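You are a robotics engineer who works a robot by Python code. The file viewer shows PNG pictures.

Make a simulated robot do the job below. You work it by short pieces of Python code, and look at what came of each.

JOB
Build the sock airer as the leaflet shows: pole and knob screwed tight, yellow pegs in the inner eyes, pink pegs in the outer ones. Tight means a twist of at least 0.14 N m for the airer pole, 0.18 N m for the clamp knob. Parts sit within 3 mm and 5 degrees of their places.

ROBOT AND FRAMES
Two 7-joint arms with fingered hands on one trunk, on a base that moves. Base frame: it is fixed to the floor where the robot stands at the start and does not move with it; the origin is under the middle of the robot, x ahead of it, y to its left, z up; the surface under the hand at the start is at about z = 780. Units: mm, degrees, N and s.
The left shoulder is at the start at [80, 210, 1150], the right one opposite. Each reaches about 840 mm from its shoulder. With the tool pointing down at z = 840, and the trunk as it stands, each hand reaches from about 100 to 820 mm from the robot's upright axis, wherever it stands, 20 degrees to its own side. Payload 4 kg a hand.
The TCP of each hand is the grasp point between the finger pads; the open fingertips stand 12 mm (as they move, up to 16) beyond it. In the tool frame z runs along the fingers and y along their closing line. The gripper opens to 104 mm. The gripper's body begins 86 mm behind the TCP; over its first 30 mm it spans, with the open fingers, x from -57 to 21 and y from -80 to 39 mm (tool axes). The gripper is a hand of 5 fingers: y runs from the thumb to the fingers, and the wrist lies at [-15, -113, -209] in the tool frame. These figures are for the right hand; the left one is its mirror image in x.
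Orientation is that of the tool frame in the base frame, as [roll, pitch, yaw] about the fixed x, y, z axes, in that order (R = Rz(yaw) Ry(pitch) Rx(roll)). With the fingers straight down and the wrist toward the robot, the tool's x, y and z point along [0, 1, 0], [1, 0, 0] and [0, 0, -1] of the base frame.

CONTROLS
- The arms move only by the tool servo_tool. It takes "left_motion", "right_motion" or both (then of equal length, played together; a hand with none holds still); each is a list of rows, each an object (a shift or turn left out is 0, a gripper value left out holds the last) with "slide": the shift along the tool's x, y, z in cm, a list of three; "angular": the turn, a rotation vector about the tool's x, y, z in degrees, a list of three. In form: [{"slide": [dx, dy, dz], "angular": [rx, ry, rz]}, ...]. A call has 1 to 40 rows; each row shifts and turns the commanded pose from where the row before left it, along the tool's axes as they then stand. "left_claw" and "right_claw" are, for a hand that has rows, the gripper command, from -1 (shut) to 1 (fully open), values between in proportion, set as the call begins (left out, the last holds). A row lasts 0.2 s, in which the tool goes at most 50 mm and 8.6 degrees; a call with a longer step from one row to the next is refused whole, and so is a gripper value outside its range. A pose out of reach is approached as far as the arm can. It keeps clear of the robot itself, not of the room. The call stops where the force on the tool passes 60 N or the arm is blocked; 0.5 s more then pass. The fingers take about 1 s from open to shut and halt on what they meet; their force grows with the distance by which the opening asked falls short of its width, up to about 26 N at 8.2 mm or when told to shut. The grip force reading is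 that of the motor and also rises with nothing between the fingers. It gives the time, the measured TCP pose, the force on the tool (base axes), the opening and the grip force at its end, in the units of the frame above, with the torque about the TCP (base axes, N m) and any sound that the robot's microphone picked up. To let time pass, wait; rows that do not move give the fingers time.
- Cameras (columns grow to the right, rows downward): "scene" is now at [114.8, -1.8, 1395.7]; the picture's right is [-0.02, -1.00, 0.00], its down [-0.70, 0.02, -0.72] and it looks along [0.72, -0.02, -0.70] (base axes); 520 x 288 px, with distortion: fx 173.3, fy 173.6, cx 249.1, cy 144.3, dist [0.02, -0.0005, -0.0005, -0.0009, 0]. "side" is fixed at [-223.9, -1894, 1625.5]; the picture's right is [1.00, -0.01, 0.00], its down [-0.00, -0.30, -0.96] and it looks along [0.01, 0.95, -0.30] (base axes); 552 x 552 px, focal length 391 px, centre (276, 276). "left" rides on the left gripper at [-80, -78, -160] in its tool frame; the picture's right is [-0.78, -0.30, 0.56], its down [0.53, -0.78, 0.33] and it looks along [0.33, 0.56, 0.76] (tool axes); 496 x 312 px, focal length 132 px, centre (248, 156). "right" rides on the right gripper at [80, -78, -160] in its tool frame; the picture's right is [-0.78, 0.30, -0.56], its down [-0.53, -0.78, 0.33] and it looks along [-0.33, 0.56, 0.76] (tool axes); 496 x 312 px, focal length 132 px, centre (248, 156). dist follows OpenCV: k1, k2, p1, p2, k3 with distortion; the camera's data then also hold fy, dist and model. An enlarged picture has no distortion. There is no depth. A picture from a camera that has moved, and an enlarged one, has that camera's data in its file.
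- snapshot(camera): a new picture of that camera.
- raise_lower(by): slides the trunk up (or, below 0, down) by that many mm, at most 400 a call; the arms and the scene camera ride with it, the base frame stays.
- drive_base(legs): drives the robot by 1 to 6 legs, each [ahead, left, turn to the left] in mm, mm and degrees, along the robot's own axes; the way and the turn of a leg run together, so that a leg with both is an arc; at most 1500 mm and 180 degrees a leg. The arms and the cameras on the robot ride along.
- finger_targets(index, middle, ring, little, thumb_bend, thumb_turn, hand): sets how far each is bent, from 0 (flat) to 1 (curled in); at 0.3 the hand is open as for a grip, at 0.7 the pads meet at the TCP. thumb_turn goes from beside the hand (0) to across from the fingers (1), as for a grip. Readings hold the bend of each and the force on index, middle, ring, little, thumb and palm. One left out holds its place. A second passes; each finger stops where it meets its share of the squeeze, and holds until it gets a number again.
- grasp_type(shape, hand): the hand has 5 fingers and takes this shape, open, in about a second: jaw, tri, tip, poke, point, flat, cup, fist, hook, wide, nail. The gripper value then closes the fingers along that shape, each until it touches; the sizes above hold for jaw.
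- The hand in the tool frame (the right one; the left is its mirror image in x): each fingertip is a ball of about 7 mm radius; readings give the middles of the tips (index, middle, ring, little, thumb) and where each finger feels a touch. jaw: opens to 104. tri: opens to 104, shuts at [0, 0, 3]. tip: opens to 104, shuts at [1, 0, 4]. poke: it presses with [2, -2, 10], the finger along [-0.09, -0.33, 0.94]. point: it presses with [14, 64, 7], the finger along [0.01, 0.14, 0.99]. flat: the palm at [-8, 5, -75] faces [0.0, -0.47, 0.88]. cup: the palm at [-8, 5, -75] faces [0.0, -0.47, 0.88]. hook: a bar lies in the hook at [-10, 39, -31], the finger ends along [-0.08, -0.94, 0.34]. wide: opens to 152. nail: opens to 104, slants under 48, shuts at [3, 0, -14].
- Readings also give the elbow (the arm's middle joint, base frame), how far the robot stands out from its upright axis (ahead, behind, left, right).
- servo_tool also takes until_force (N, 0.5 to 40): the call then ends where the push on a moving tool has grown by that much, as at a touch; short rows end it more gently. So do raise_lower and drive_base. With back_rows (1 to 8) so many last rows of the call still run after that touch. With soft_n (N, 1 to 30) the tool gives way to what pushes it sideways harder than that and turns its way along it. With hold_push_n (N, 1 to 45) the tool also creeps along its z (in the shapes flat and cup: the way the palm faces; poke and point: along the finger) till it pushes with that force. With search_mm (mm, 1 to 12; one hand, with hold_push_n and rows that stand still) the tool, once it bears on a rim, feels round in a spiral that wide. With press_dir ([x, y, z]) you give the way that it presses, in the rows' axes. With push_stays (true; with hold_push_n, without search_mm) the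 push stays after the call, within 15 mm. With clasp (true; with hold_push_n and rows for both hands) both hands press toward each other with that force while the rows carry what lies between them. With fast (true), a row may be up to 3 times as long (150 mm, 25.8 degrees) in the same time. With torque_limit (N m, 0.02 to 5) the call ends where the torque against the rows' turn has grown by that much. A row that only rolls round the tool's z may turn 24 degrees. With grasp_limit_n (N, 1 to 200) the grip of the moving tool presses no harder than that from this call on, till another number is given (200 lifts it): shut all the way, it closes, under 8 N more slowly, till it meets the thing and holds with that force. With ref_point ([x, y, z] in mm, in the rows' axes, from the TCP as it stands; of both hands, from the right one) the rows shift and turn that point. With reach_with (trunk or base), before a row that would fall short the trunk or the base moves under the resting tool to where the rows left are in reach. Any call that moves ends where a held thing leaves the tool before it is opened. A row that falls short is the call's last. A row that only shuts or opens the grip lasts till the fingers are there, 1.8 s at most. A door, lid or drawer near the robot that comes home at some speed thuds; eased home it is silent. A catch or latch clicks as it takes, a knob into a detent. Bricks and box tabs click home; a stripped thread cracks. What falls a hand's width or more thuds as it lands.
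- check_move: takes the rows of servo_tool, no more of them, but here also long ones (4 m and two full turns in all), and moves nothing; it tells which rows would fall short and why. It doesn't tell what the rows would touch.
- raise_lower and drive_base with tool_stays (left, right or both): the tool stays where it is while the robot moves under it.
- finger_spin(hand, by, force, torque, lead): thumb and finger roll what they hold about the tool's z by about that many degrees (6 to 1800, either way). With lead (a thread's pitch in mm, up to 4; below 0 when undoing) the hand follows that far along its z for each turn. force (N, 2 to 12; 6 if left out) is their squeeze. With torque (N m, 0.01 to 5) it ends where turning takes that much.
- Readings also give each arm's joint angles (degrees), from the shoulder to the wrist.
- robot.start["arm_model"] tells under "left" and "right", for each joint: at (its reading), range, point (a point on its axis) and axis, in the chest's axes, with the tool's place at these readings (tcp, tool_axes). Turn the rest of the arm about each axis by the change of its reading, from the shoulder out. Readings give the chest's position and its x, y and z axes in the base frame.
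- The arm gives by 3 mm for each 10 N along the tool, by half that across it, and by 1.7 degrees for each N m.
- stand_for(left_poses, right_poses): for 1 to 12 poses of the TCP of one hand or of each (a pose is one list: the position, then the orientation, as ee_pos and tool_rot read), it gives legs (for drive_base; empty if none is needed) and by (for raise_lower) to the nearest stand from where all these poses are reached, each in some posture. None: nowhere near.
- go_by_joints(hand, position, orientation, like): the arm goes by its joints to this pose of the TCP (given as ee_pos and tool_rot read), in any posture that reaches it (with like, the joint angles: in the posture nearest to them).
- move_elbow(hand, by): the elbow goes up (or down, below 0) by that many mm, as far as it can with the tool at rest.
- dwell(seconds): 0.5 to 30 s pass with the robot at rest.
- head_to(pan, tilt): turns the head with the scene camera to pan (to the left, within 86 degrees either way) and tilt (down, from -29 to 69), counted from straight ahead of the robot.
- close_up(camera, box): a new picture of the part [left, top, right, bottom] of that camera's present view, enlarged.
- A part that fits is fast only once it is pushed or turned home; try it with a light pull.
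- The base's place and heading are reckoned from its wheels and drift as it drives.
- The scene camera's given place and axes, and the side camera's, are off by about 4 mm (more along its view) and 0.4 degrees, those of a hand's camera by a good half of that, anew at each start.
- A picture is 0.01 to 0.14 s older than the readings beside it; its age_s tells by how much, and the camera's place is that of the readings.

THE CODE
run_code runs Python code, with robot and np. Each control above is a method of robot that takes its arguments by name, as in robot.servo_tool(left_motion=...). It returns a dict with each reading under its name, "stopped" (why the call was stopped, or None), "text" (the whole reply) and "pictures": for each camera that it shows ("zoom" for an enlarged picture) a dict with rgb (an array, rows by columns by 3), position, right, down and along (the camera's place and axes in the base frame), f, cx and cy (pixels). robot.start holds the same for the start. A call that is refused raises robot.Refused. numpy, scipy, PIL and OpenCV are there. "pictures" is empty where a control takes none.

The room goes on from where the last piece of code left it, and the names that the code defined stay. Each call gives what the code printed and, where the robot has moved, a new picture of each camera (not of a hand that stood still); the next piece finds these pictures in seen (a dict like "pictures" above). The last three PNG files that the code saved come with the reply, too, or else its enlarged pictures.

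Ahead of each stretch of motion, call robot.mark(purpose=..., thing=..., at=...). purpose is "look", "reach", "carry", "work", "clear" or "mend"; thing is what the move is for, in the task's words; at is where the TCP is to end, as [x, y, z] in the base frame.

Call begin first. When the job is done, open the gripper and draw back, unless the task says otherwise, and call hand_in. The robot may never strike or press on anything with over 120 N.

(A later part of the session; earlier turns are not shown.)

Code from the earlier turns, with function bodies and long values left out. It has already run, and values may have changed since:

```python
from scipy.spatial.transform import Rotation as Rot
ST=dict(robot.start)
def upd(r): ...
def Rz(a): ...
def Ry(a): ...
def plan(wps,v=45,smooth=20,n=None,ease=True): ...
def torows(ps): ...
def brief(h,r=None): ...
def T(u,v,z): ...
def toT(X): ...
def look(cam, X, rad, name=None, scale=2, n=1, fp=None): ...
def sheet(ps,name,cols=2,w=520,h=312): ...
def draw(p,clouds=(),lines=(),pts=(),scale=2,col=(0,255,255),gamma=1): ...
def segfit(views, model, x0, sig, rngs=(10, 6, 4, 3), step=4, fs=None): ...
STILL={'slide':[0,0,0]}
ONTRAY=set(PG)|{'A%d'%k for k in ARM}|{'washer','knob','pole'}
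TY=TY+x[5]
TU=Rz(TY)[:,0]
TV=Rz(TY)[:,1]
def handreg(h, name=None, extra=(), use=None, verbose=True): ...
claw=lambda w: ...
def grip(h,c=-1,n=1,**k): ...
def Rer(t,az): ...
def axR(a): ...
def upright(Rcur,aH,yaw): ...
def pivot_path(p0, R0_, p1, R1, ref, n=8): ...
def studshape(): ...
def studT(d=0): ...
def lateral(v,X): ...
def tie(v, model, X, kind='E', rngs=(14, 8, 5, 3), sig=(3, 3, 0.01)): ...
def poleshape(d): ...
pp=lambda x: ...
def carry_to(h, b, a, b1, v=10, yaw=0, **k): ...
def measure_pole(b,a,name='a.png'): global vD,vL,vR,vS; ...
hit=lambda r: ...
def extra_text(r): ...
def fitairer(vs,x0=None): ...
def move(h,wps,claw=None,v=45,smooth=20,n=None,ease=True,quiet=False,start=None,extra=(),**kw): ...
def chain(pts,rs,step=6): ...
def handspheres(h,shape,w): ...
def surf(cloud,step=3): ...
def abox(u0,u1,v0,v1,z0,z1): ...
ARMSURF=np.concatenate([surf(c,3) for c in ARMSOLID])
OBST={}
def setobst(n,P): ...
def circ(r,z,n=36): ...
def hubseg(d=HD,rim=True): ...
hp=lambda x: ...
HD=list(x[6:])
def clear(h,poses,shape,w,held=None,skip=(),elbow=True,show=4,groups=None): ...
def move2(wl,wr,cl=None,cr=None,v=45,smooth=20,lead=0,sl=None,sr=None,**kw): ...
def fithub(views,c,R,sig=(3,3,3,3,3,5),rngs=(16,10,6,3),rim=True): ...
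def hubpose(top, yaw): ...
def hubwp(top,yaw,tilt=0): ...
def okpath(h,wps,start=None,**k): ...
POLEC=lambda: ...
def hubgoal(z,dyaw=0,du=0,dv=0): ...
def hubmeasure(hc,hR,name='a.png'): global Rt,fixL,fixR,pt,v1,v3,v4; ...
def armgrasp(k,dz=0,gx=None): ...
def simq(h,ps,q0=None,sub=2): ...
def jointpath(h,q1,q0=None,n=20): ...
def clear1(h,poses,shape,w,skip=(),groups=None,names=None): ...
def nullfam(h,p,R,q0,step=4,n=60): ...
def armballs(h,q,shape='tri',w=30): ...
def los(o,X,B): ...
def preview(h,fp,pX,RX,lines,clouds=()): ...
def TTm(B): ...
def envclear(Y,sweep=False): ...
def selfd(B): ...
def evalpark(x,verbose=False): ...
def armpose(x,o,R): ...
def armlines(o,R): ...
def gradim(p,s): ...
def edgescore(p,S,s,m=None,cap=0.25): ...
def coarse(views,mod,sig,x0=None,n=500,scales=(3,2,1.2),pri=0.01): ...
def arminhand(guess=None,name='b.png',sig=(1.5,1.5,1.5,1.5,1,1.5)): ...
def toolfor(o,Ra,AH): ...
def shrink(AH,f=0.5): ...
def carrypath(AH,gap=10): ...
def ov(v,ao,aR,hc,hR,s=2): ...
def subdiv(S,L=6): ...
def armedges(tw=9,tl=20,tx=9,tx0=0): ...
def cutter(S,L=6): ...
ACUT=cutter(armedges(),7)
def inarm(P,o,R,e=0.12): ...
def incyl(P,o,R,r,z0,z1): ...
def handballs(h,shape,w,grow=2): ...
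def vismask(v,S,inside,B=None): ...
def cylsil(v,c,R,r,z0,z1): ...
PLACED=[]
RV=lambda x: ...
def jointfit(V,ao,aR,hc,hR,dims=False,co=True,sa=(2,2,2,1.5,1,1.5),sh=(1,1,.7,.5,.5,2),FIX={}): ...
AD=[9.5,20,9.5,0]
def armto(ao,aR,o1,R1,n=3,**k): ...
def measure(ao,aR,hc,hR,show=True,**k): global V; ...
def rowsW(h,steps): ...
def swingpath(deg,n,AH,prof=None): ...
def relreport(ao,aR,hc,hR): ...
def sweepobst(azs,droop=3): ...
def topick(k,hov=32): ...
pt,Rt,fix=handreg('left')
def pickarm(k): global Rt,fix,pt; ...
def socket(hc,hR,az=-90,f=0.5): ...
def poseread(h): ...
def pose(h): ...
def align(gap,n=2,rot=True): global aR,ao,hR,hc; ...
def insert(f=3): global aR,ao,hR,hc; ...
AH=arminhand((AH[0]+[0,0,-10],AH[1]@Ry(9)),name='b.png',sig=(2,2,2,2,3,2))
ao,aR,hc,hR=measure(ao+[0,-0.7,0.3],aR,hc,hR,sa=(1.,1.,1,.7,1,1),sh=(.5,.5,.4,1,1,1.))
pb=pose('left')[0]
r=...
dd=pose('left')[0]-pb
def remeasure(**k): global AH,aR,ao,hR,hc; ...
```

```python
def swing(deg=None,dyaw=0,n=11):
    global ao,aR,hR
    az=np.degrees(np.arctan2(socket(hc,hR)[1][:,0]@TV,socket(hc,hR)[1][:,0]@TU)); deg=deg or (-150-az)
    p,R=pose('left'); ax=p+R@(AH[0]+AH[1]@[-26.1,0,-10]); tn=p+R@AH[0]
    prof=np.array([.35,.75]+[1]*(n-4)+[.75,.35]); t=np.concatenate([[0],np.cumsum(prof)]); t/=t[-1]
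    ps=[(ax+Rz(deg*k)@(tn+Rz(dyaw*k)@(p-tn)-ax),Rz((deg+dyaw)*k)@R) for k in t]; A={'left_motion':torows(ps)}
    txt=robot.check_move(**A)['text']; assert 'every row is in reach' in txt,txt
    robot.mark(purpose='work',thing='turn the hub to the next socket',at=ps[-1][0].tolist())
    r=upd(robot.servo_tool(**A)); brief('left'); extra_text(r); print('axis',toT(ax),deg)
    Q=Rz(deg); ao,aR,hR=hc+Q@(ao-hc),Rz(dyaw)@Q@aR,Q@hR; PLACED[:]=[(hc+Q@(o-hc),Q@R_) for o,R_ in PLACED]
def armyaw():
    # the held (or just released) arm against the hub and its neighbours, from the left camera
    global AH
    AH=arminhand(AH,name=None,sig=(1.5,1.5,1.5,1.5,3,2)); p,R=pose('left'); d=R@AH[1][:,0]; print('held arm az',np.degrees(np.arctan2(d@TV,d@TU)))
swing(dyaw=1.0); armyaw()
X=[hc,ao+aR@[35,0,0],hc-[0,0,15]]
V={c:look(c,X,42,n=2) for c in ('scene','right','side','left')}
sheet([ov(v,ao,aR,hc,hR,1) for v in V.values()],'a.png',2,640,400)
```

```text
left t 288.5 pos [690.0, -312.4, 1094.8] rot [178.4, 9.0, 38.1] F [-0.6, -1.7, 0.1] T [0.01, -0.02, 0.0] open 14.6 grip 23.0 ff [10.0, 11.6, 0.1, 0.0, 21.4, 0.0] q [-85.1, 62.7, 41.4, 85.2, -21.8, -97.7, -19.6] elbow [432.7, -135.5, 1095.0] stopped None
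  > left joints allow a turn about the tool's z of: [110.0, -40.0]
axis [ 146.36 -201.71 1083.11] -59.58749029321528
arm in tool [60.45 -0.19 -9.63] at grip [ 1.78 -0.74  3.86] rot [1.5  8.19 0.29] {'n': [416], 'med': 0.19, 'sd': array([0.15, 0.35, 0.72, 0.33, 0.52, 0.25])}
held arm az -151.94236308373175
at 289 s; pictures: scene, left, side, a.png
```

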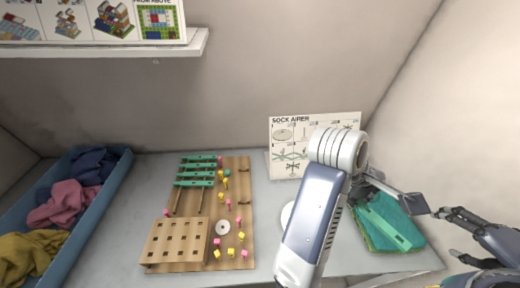

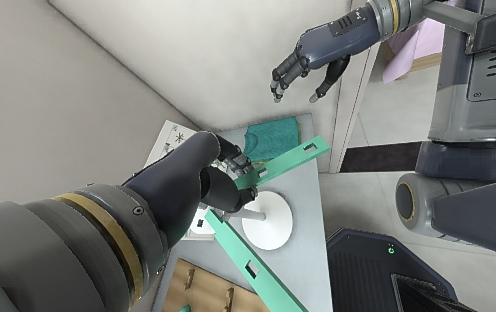

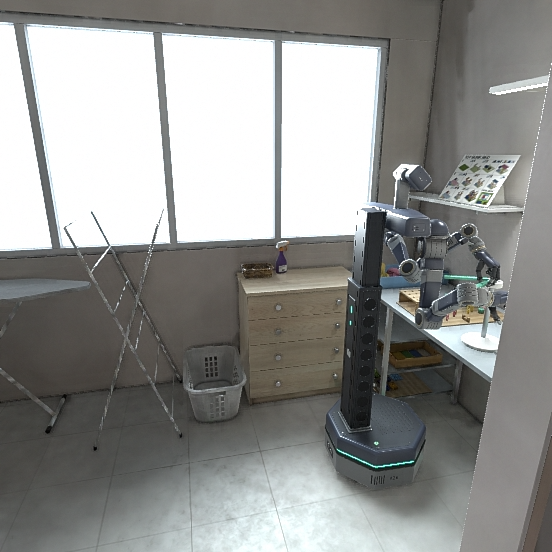

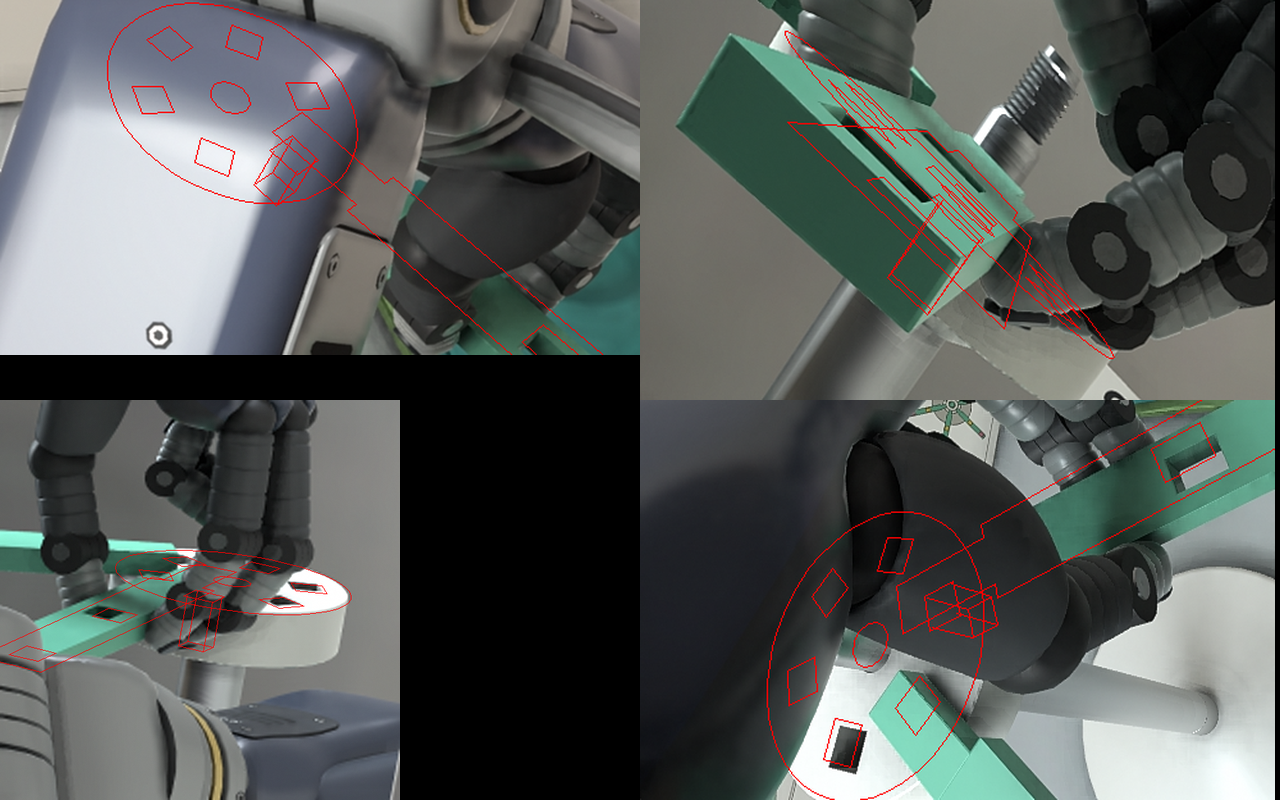

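```python
def azof(R): return float(np.degrees(np.arctan2(R[:,0]@TV,R[:,0]@TU)))
def armfit(views,o,R,sig=(2,2,2,1.5,1.5,2),others=(),B=None,extra=None,n=250):
    A0=ACUT(armedges(*AD))
    inside=lambda P:inarm(P,o,R)|incyl(P,hc,hR,39.8,-21.9,-0.1)|incyl(P,hc,hR,6.5,-300,37)|np.any([inarm(P,o_,R_,-1) for o_,R_ in others]+[np.zeros(P.shape[:-1],bool)]+([extra(P)] if extra else []),0)
    M={id(v):A0[vismask(v,A0@R.T+o,inside,B)] for v in views}; views=[v for v in views if len(M[id(v)])>3]
    c=np.array([50,0,0.]); mod=lambda x,v:((M[id(v)]-c)@RV(x[3:]).T+c+x[:3])@R.T+o
    x=coarse(views,mod,sig,n=n); x,info=segfit(views,mod,x,sig,rngs=(4,3,3),step=3)
    R2=R@RV(x[3:]); return o+R@(c+x[:3])-R2@c,R2,info,[draw(v,lines=mod(x,v),scale=1) for v in views]
def neighbour():
    o,R=PLACED[-1]; R=Rz(azof(aR)-60-azof(R))@R; v=look('left',[o,o+R@[165,0,0]],15,n=2)
    o2,R2,info,ims=armfit([v],o-[2,-1,0],R,B=handballs('left','tri',18)); ims[0].save('b.png')
    p,Rt_=pose('left'); h=azof(Rt_@AH[1]); print('neighbour az',azof(R2),'held',h,'angle',(h-azof(R2))%360,info); return (h-azof(R2))%360
neighbour()
```

```text
neighbour az 150.8653862583487 held -151.94236308373175 angle 57.192250657919544 {'n': [266], 'med': 0.05, 'sd': array([0.17, 0.31, 0.68, 0.43, 0.79, 0.34])}
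at 289 s; pictures: b.png
```

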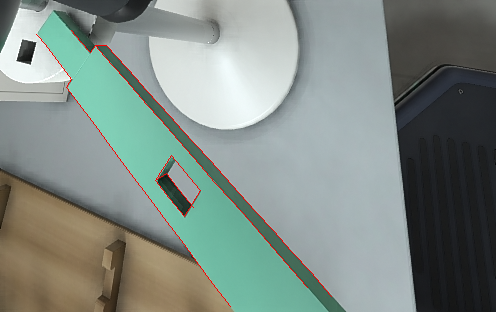

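```python
def hubfit(V,hc,hR,arms,B=None,sh=(1,1,.7,1,1,2.5),so=2):
    names=list(V); inside=lambda P:incyl(P,hc,hR,39.8,-21.9,-0.1)|incyl(P,hc,hR,6.5,-300,37)|np.any([inarm(P,o,R,-1) for o,R in arms],0)
    M={}
    for c,v in V.items():
        H=np.vstack([np.array(circ(40,0,48)),np.array(circ(40,-22,48)),subdiv(cylsil(v,hc,hR,40,-1,-21),7)]+([hubseg(HD,False)[12:]] if c!='right' else []))
        M[c]=H[vismask(v,H@hR.T+hc,inside,B)]
    def m(x,v):
        j=6+3*names.index(v['cam']); return M[v['cam']]@(RV(x[3:6])@hR).T+hc+x[:3]+x[j:j+3]*(v['cam']!='scene')
    sig=np.array(list(sh)+[so]*3*len(names)); vs=[v for c,v in V.items() if len(M[c])>3]
    x=coarse(vs,m,sig,n=400); x,info=segfit(vs,m,x,sig,rngs=(4,3,3),step=3)
    return hc+x[:3],RV(x[3:6])@hR,info,[draw(v,lines=m(x,v),scale=1) for v in vs]
h2,R2,info,ims=hubfit({c:V[c] for c in('side','left')},hc-[1.5,-1,0],hR,PLACED+[(ao,aR)],handballs('left','tri',18,0)); print(azof(socket(h2,R2,-150)[1]),info); sheet(ims,'a.png',2,640,500)
```

```text
-149.36488097279414 {'n': [175, 31], 'med': 0.34, 'sd': array([0.89, 0.91, 0.66, 0.28, 0.23, 0.6 , 1.55, 2.26, 0.97, 1.2 , 0.95, 1.3 ])}
at 289 s; pictures: a.png
```

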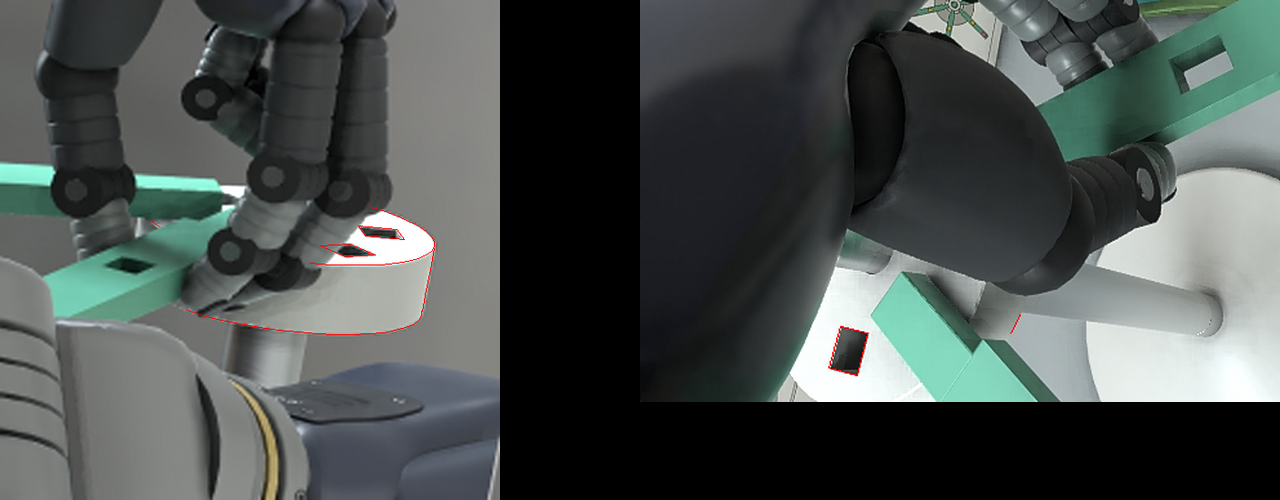

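```python
def square(d):
    global aR
    p,R=pose('left'); tn=p+R@AH[0]; ps=[(tn+Rz(d*k)@(p-tn),Rz(d*k)@R) for k in (0,.5,1)]
    robot.mark(purpose='work',thing='square the airer arm in its socket',at=ps[-1][0].tolist())
    r=upd(robot.servo_tool(left_motion=torows(ps))); brief('left'); extra_text(r); armyaw(); return neighbour()
square(2.7)
```

```text
left t 289.3 pos [690.1, -312.5, 1094.9] rot [178.8, 9.3, 40.7] F [0.0, -1.0, 1.1] T [0.06, -0.06, -0.06] open 14.6 grip 23.1 ff [9.9, 11.9, 0.0, 0.0, 21.4, 0.1] q [-85.4, 62.8, 41.1, 84.9, -23.3, -97.0, -17.1] elbow [431.5, -134.2, 1094.9] stopped None
  > left joints allow a turn about the tool's z of: [110.0, -40.0]
arm in tool [ 60.8    0.85 -10.47] at grip [ 2.28 -0.5   3.59] rot [1.42 8.75 1.08] {'n': [412], 'med': 0.19, 'sd': array([0.14, 0.34, 0.71, 0.34, 0.52, 0.25])}
held arm az -150.16676235094116
neighbour az 150.60391458732659 held -150.16676235094118 angle 59.2293230617322 {'n': [251], 'med': 0.05, 'sd': array([0.18, 0.35, 0.71, 0.44, 0.92, 0.42])}
at 289 s; pictures: scene, side, b.png
```

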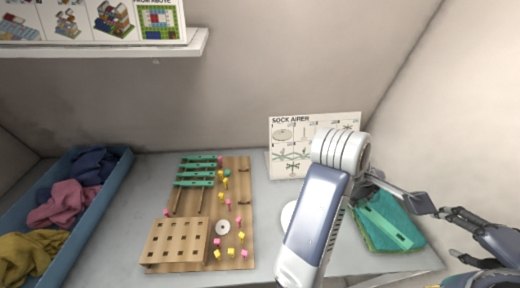

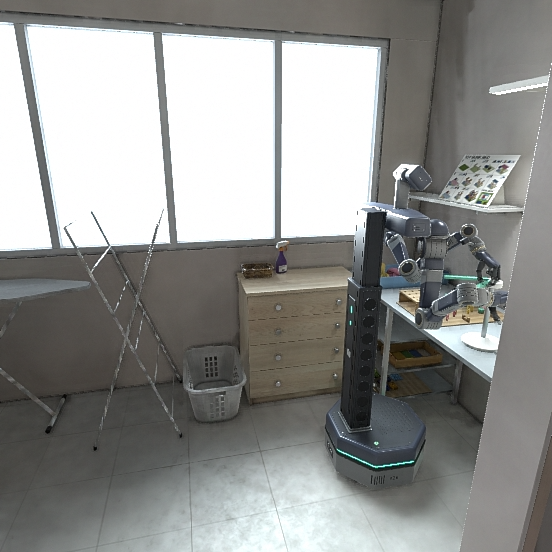

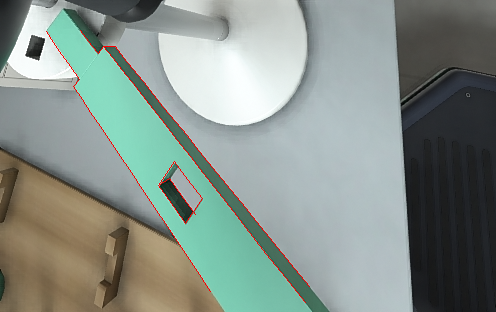

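```python
def release_to(k):
    global pt,Rt,fix,hc,hR,V
    robot.mark(purpose='clear',thing='airer arm %d'%(k-1),at=(pose('left')[0]+[0,0,45]).tolist())
    r=upd(robot.servo_tool(left_motion=[STILL],left_claw=claw(34))); print('open',ST['left_opening'],ST['left_finger forces']); assert ST['left_opening']>30
    PLACED.append((ao,aR@Ry(3))); sweepobst([azof(R) for o,R in PLACED])
    wps=topick(k); o=clear('left',plan([pose('left')]+wps,v=10,smooth=25)[3:],'tri',33,show=5); assert o[0][1][0]>5
    robot.mark(purpose='reach',thing='airer arm %d'%k,at=armgrasp(k)[0].tolist())
    r=move('left',wps,smooth=25); print('elbow',toT(np.array(ST['left_elbow'])))
    pt,Rt,fix=handreg('left'); print(toT(pt))
def survey(name='a.png'):
    global hc,hR,V
    V={c:look(c,[hc,hc-[0,0,15]],55,n=2) for c in ('scene','right','side')}
    hc,hR,info,ims=hubfit(V,hc,hR,PLACED,sh=(.7,.7,.5,1.2,1.2,1.5),so=3); print('hub',toT(hc),'az',azof(socket(hc,hR)[1]),'lean',np.degrees([hR[:,2]@TU,hR[:,2]@TV]),info['n'],info['med'])
    for i,(o,R) in enumerate(PLACED):
        s,Rs=socket(hc,hR,azof(R),f=1); o=s+[0,0,10.6]; R=Rs@Ry(2.2); v=look('scene',[o,o+R@[174,0,0]],15,n=2)
        o2,R2,info,im=armfit([v],o,R,sig=(.7,.7,.5,1,1.5,1.5),others=PLACED[:i]+PLACED[i+1:]); PLACED[i]=(o2,R2); ims+=im
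        print(' arm',i+1,'az %.1f'%azof(R2),'vs socket: roll,droop,yaw',Rot.from_matrix(Rs.T@R2).as_rotvec(degrees=True),'origin',Rs.T@(o2-s),info['n'],info['med'])
    sheet(ims,name,3,420,280)
release_to(3); survey()
```

```text
open 34.2 [0.1, 0.1, 0.1, 0.1, 0.0, 0.0]
clear: [('placed', (11.4, 'fingers', 0)), ('A3', (21.0, 'indextip', 75)), ('pole', (21.1, 'fingers', 9)), ('A4', (24.3, 'indextip', 75)), ('rails', (33.0, 'fingers', 75))]
19 rows; err [ 3.08 -3.3  -0.88] [-0.36 -0.27  0.13]
left t 296.2 pos [839.1, 245.4, 849.2] rot [179.8, 0.4, 100.0] F [-0.1, -0.3, 0.6] T [0.02, 0.0, 0.04] open 34.2 grip 0.0 ff [0.0, 0.0, 0.0, 0.0, 0.1, 0.1] q [-40.7, 47.4, 86.4, 86.1, -19.4, -64.2, -50.2] elbow [555.4, -10.9, 1043.0] stopped None
  > left joints allow a turn about the tool's z of: [120.0, -150.0]
elbow [  -9.59   74.99 1043.  ]
left true-read [ 2.16  0.61 -0.32] [-0.07 -0.17 -0.07] in tool [0.23 2.23 0.33] {'n': [471, 309], 'med': 0.19, 'sd': array([0.19, 0.13, 0.35, 0.13, 0.12, 0.07])}
[316.65 276.79 848.3 ]
hub [ 147.12 -202.98 1085.18] az -89.47515164372489 lean [-2.33 -0.19] [197, 76, 204] 0.27
 arm 1 az 150.8 vs socket: roll,droop,yaw [1.92 2.36 0.33] origin [ 0.94 -0.48 10.52] [159] 0.27
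 arm 2 az -150.0 vs socket: roll,droop,yaw [ 1.28  0.91 -0.57] origin [0.87 0.82 9.57] [224] 0.16
at 296 s; pictures: scene, left, side, a.png
```

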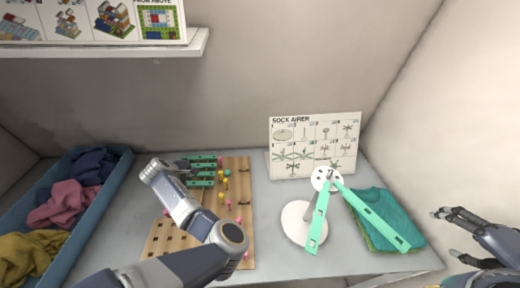

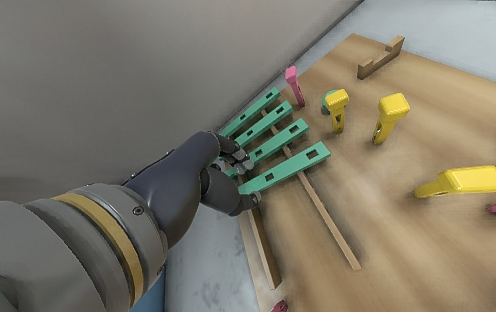

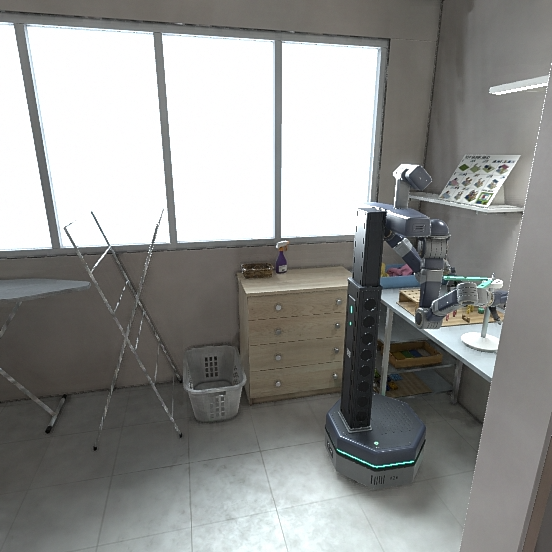

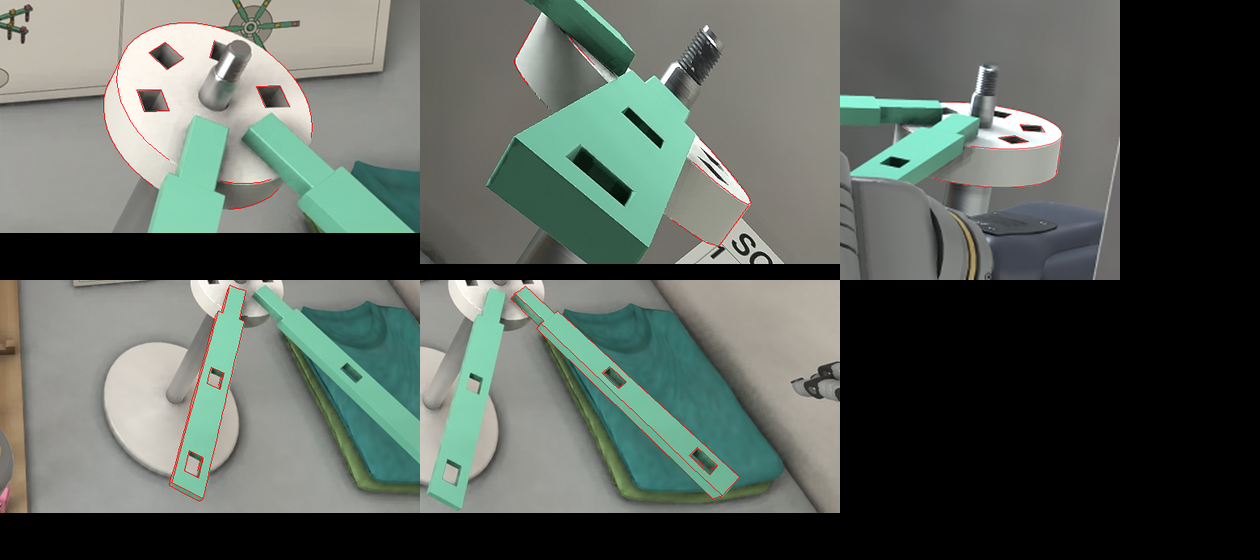

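```python
def pickarm(k):
    global pt,Rt,fix,AH
    g=armgrasp(k); h=pt[2]-g[0][2]
    move('left',[(g[0]+[0,0,h*0.55],g[1]),(g[0]+[0,0,0.5],g[1])],start=(pt,Rt),v=12,smooth=8,quiet=True)
    pt,Rt,fix=handreg('left',verbose=False); e=toT(g[0])-toT(pt); print('left to go',e,'F',ST['left_contact_force'],ST['left_finger forces'])
    assert np.abs(e).max()<4
    e=e*[np.abs(e[0])>1.2,0,np.abs(e[2])>1.0]
    r=upd(robot.servo_tool(left_motion=rowsW('left',[e])+[STILL]*2,left_claw=-1,grasp_limit_n=24)); brief('left'); print(r.get('left_touch'))
    ONTRAY.discard('A%d'%k); OBST.pop('A%d'%k)
    AH=arminhand((np.array([60,-1,-2.5]),np.diag([-1,1,-1.])),sig=(1.5,1.5,1.5,1.5,1,2))
    assert ST['left_grasp_force']>18 and abs(AH[0][0]-60)<4
def socket(hc,hR,az=-90,f=1):
    best=None
    for k in range(6):
        d=hR@Rz(60*k)[:,0]; a_=np.degrees(np.arctan2(d@TV,d@TU)); e=(a_-az+180)%360-180
        if best is None or abs(e)<abs(best[0]): best=(e,hc+d*26.1,Rz(TY+a_))
    n=hR[:,2]*f+np.array([0,0,1-f]); return best[1],axR(n/np.linalg.norm(n))@best[2]
LB_=np.array([3.2,-1.2,0])   # where the arm shows up against the hub, less where the left hand believes it is
def carrypath(AH,gap=8):
    s,Rs=socket(hc,hR); pH,RH=toolfor(s+Rs@[0,0,30+gap]-LB_,Rs,AH); p,R=pose('left'); t=toT(p); th=toT(pH)
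    return [(p+[0,0,60],R),(T(t[0]-0.15*(t[0]-190),t[1]-8,950),R),(T(min(t[0],235)-10,150,1135),R),(T(190,-60,1160),RH),(T(th[0]+32,th[1]+2,1160),RH),(pH+[0,0,20],RH),(pH,RH)]
def carryarm(k):
    global AH,ao,aR,hc,hR
    An=shrink(AH,0.7); wps=carrypath(An); held=ARMSURF@An[1].T+An[0]
    o=clear('left',plan([pose('left')]+wps,v=8,smooth=25)[5:],'tri',20,held=held,show=5,skip=('rails',)); assert o[0][1][0]>5
    robot.mark(purpose='carry',thing='airer arm %d into its hub socket'%k,at=(wps[-1][0]-[0,0,28]).tolist())
    r=move('left',wps,smooth=25); remeasure(sh=(.4,.4,.4,.5,.5,.6))
pickarm(3); carryarm(3)
```

```text
left to go [ 0.83 -2.29 -0.18] F [-0.3, 0.5, 0.2] [0.0, 0.1, 0.1, 0.0, 0.0, 0.1]
left t 299.1 pos [836.6, 249.3, 820.1] rot [-179.7, -0.3, 100.0] F [-0.1, 0.2, -0.3] T [-0.03, -0.02, 0.0] open 14.5 grip 23.7 ff [11.9, 9.9, 0.1, 0.0, 21.9, 0.1] q [-40.2, 45.0, 88.2, 82.7, -17.4, -60.5, -51.5] elbow [551.4, -6.7, 1033.3] stopped None
[[-7.7, 8.5, 3.8], [9.2, 9.3, 2.9], None, None, [0.1, -12.5, 2.9]]
arm in tool [57.91 -3.39 -0.78] at grip [-2.07 -2.69  4.36] rot [ 0.    0.14 -0.67] {'n': [408], 'med': 0.1, 'sd': array([0.11, 0.3 , 0.63, 0.3 , 0.58, 0.27])}
clear: [('hub', (7.3, 'held', 102)), ('placed', (8.4, 'held', 102)), ('pole', (13.5, 'held', 100)), ('Y6', (26.0, 'held', 0)), ('A4', (30.1, 'indextip', 0))]
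21 rows; err [-3.51  1.6   1.34] [-0.17 -0.2  -0.22]
left t 305.0 pos [767.9, -337.0, 1123.6] rot [177.5, 0.1, 99.5] F [0.3, 0.1, -0.2] T [-0.01, 0.0, 0.01] open 14.5 grip 24.3 ff [11.2, 11.8, 0.1, 0.1, 23.0, 0.0] q [-80.8, 78.6, 29.0, 45.6, -65.0, -93.7, 48.2] elbow [463.6, -157.4, 1167.9] stopped None
  > left joints allow a turn about the tool's z of: [130.0, 0.0]
arm in tool [58.06 -1.38 -1.38] at grip [-1.87 -2.03  4.36] rot [1.1  0.71 0.53] {'n': [405], 'med': 0.26, 'sd': array([0.11, 0.38, 0.83, 0.33, 0.61, 0.28])}
[355, 304, 294, 124] 0.31 [ 4.38  2.63  3.43 -0.64 -0.3   0.54 -0.57  1.94  0.58 -0.22  0.4  -0.49 -3.77  1.51  0.41  0.02 -0.   -0.03]
tenon end - socket (u,v,z) [-1.15  2.81  9.28] arm roll,droop,yaw [-0.99  0.85 -1.16] hub [ 146.91 -203.   1085.35] socket az -89.4 lean [-2.51 -0.19]
at 305 s; pictures: scene, left, side, b.png, a.png
```

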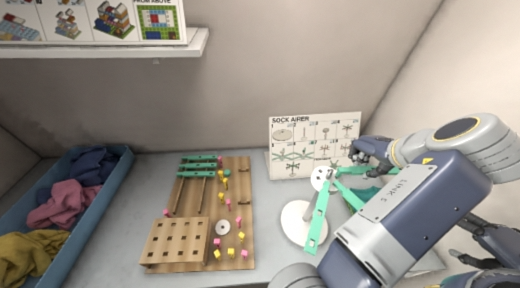

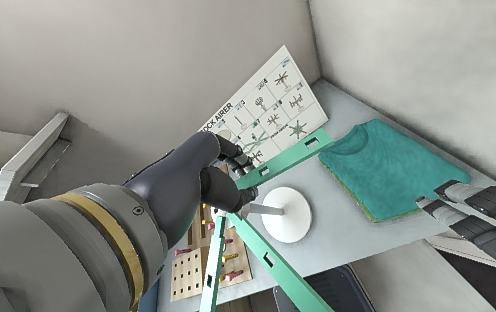

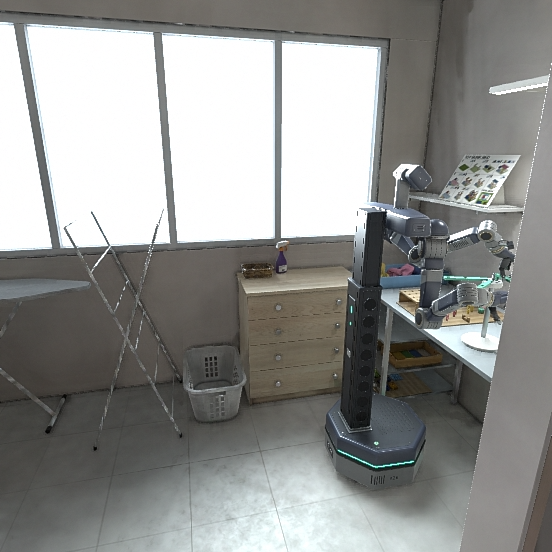

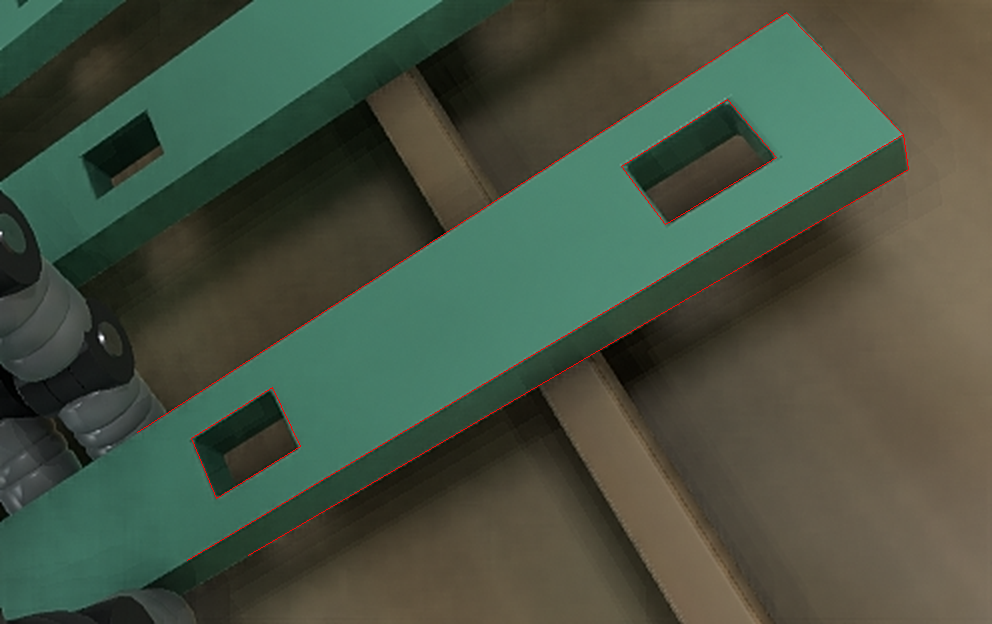

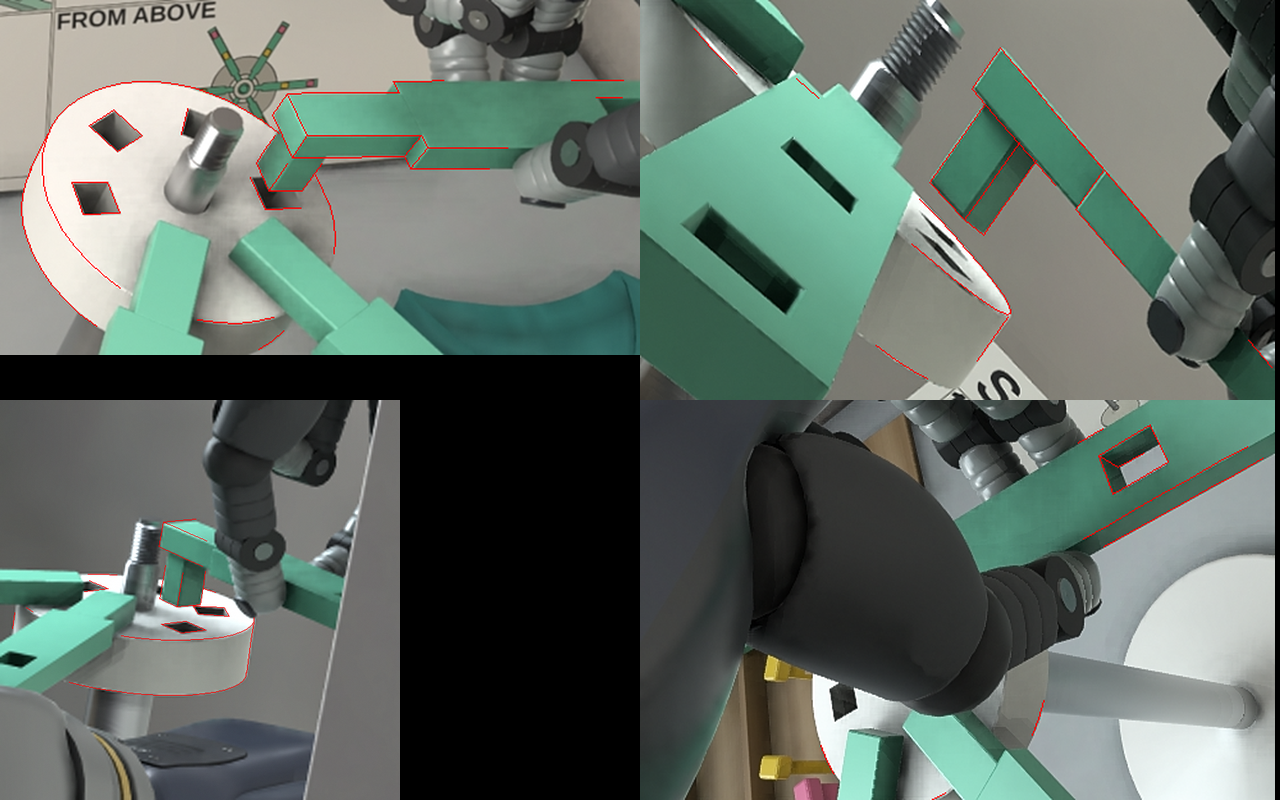

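```python
def align(gap,n=2,rot=1,out=0.2):
    global ao,aR,hc,hR
    s,Rs=socket(hc,hR); tip1=s+hR[:,2]*gap+Rs[:,0]*out
    rv=Rot.from_matrix(aR.T@Rs).as_rotvec(degrees=True)*rot; R1=aR@RV(rv); o1=tip1+R1@[0,0,30]; t0=ao+aR@[0,0,-30]
    armto(ao,aR,o1,R1,n=n); print('cmd tenon',Rz(-TY)@(tip1-t0),rv)
    ao,aR,hc,hR=measure(o1,R1,hc,hR,sa=(1.2,1.2,1.2,.7,.7,1),sh=(.3,.3,.3,.3,.3,.3))
align(2.0,3)
```

```text
left t 306.0 pos [770.7, -339.5, 1117.9] rot [176.4, 0.9, 100.7] F [0.5, -0.1, 0.1] T [-0.01, 0.02, 0.0] open 13.3 grip 24.0 ff [11.8, 11.1, 0.1, 0.1, 23.0, 0.1] q [-80.9, 77.6, 28.6, 45.3, -65.4, -92.7, 50.8] elbow [463.6, -157.2, 1163.9] stopped None
  > left joints allow a turn about the tool's z of: [130.0, 0.0]
cmd tenon [ 1.07 -3.01 -7.29] [ 0.99 -0.85  1.16]
[358, 260, 252, 115] 0.36 [ 4.75  2.72  3.35 -0.67  0.1   0.14 -0.14  2.15  0.33 -0.14  0.49 -0.57 -2.53  1.51  0.93  0.06 -0.79 -0.06]
tenon end - socket (u,v,z) [-1.51 -0.57  2.52] arm roll,droop,yaw [-1.41  1.38  0.88] hub [ 146.7  -202.89 1085.49] socket az -89.5 lean [-2.65 -0.07]
at 306 s; pictures: scene, left, side, a.png
```

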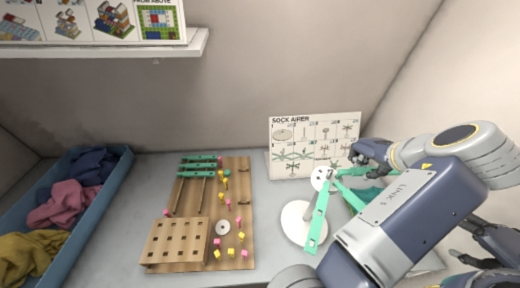

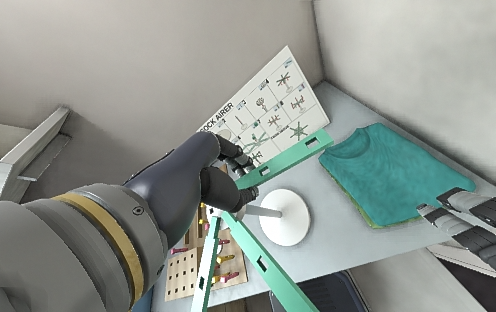

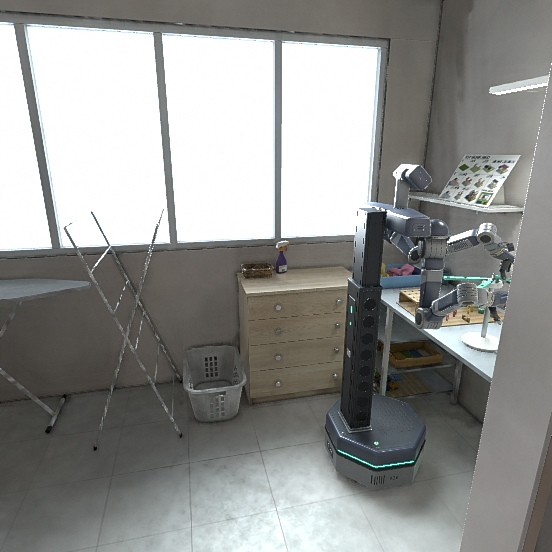

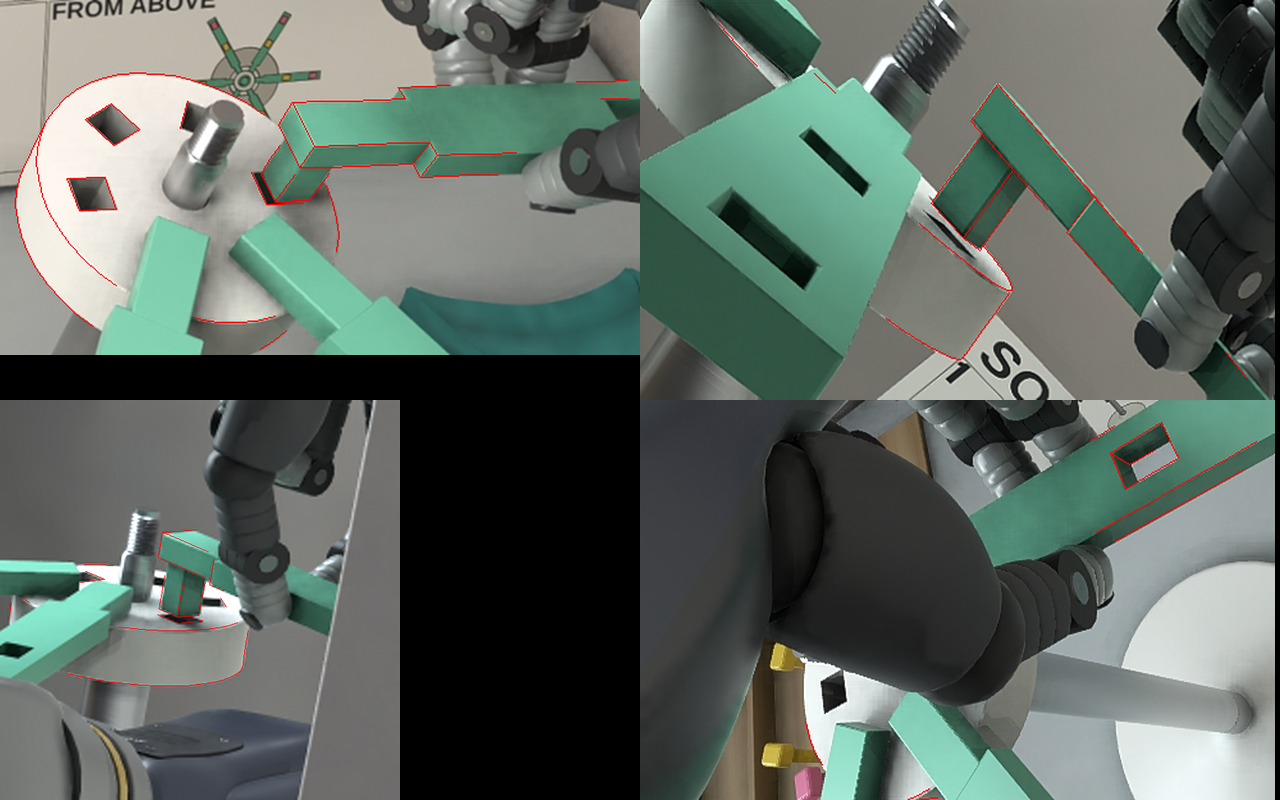

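```python
AH=arminhand(AH,name=None); print(ST['left_fingertips'],ST['left_touch'])
align(1.2,2,rot=0.7)
AH=arminhand(AH,name=None); print(ST['left_fingertips'],ST['left_touch'])
```

```text
arm in tool [57.26 -1.52 -1.43] at grip [-2.58 -1.6   5.21] rot [ 1.55  1.57 -0.07] {'n': [415], 'med': 0.21, 'sd': array([0.14, 0.39, 0.81, 0.31, 0.6 , 0.29])}
[[-10.0, 13.3, 3.7], [8.8, 12.9, 4.0], [24.1, -4.9, -64.7], [37.3, -5.0, -70.7], [0.2, -17.2, 2.4]] [[-9.6, 8.9, 4.6], [9.4, 8.5, 3.7], None, None, [-0.4, -13.0, 3.3]]
left t 306.7 pos [771.1, -339.5, 1117.8] rot [175.5, 1.5, 99.9] F [0.0, 0.3, -0.4] T [0.03, -0.04, -0.02] open 13.3 grip 23.8 ff [11.8, 11.1, 0.1, 0.0, 23.0, 0.0] q [-80.6, 76.1, 26.1, 47.2, -63.0, -92.6, 50.3] elbow [465.8, -153.1, 1154.7] stopped None
  > left joints allow a turn about the tool's z of: [140.0, 0.0]
cmd tenon [ 1.46  0.37 -1.32] [ 0.99 -0.97 -0.61]
[362, 270, 258, 123] 0.44 [ 3.74  2.03  3.49 -0.3  -0.01  0.05  0.72  3.79 -0.2  -0.04  0.46 -0.44 -1.43  0.62  0.46  0.09 -0.73  0.1 ]
tenon end - socket (u,v,z) [ 0.1  -1.07  1.77] arm roll,droop,yaw [-0.91  0.36 -0.08] hub [ 146.84 -202.91 1085.47] socket az -89.5 lean [-2.78 -0.07]
arm in tool [57.15 -1.88 -1.74] at grip [-2.66 -1.83  5.2 ] rot [ 1.58  1.86 -0.21] {'n': [418], 'med': 0.17, 'sd': array([0.16, 0.39, 0.78, 0.29, 0.61, 0.3 ])}
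[[-10.0, 13.3, 3.7], [8.8, 12.9, 4.0], [24.1, -4.9, -64.7], [37.3, -5.0, -70.7], [0.2, -17.2, 2.4]] [[-9.7, 8.8, 4.1], [9.6, 9.6, 3.6], None, None, [0.2, -13.0, 2.9]]
at 307 s; pictures: scene, side, a.png
```

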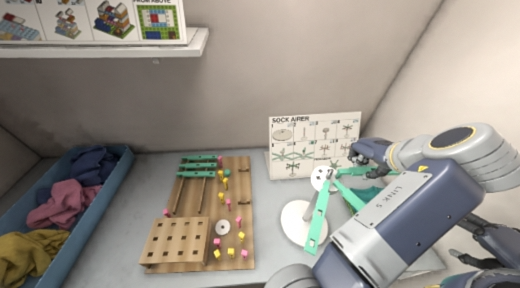

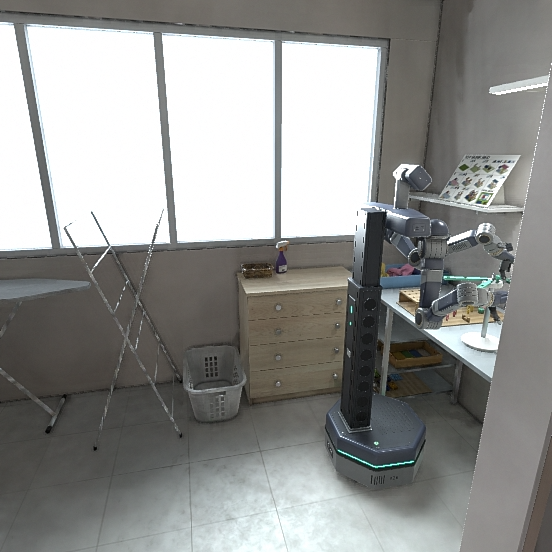

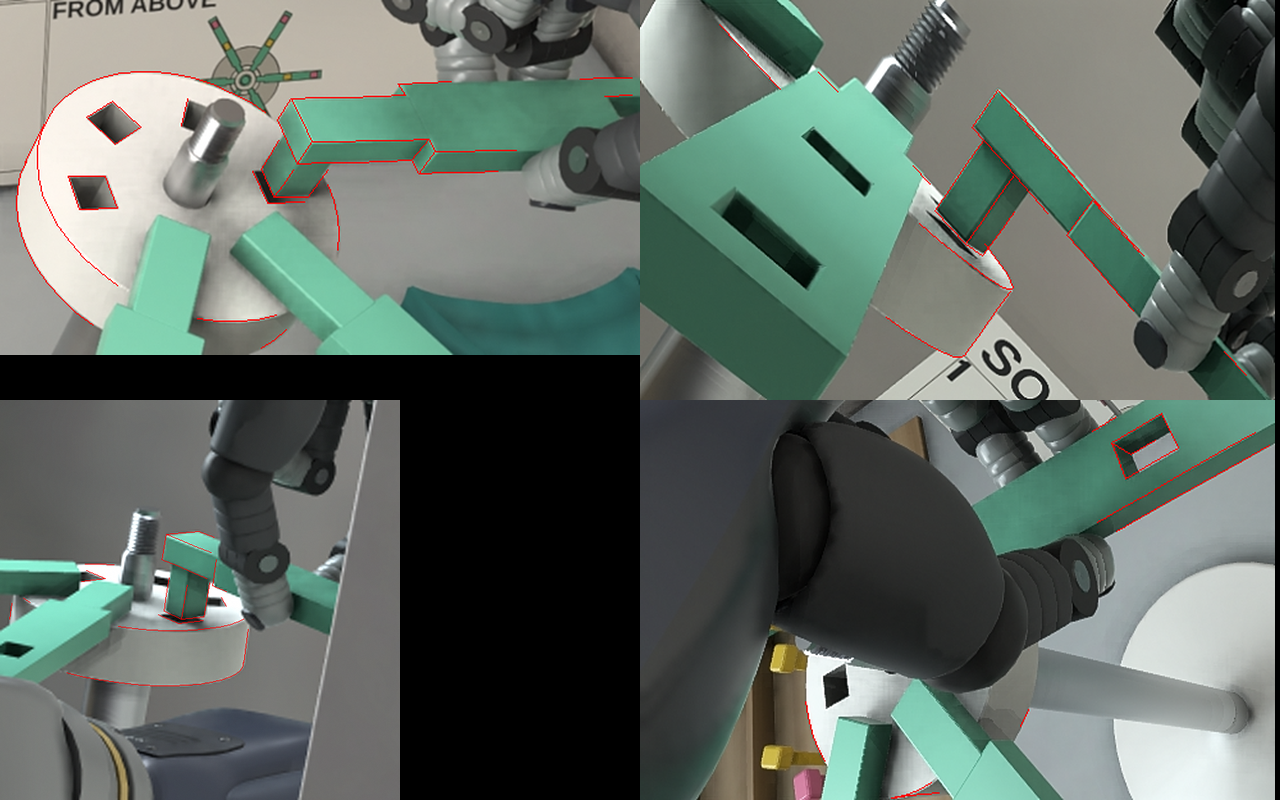

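```python
align(0.4,1,rot=0,out=0.1)
```

```text
left t 307.2 pos [770.3, -338.2, 1115.0] rot [175.7, 1.6, 100.0] F [-1.4, -0.4, -0.6] T [0.0, -0.02, 0.0] open 13.3 grip 24.3 ff [11.9, 10.9, 0.0, 0.0, 22.9, 0.1] q [-80.7, 75.6, 26.1, 48.1, -62.9, -92.7, 50.0] elbow [462.8, -152.9, 1154.1] stopped None
  > left joints allow a turn about the tool's z of: [140.0, 0.0]
cmd tenon [-0.12  0.97 -1.37] [ 0. -0.  0.]
[364, 263, 228, 111] 0.4 [ 2.68  1.33  3.56 -0.28 -0.04 -0.03 -0.98  0.88  0.74 -0.1   0.52 -0.   -2.6   1.28  0.14  0.38 -1.55 -0.06]
tenon end - socket (u,v,z) [-0.21  0.57 -0.02] arm roll,droop,yaw [-1.41  0.29  0.05] hub [ 146.85 -202.79 1085.47] socket az -89.5 lean [-2.72 -0.02]
at 307 s; pictures: scene, side, a.png
```

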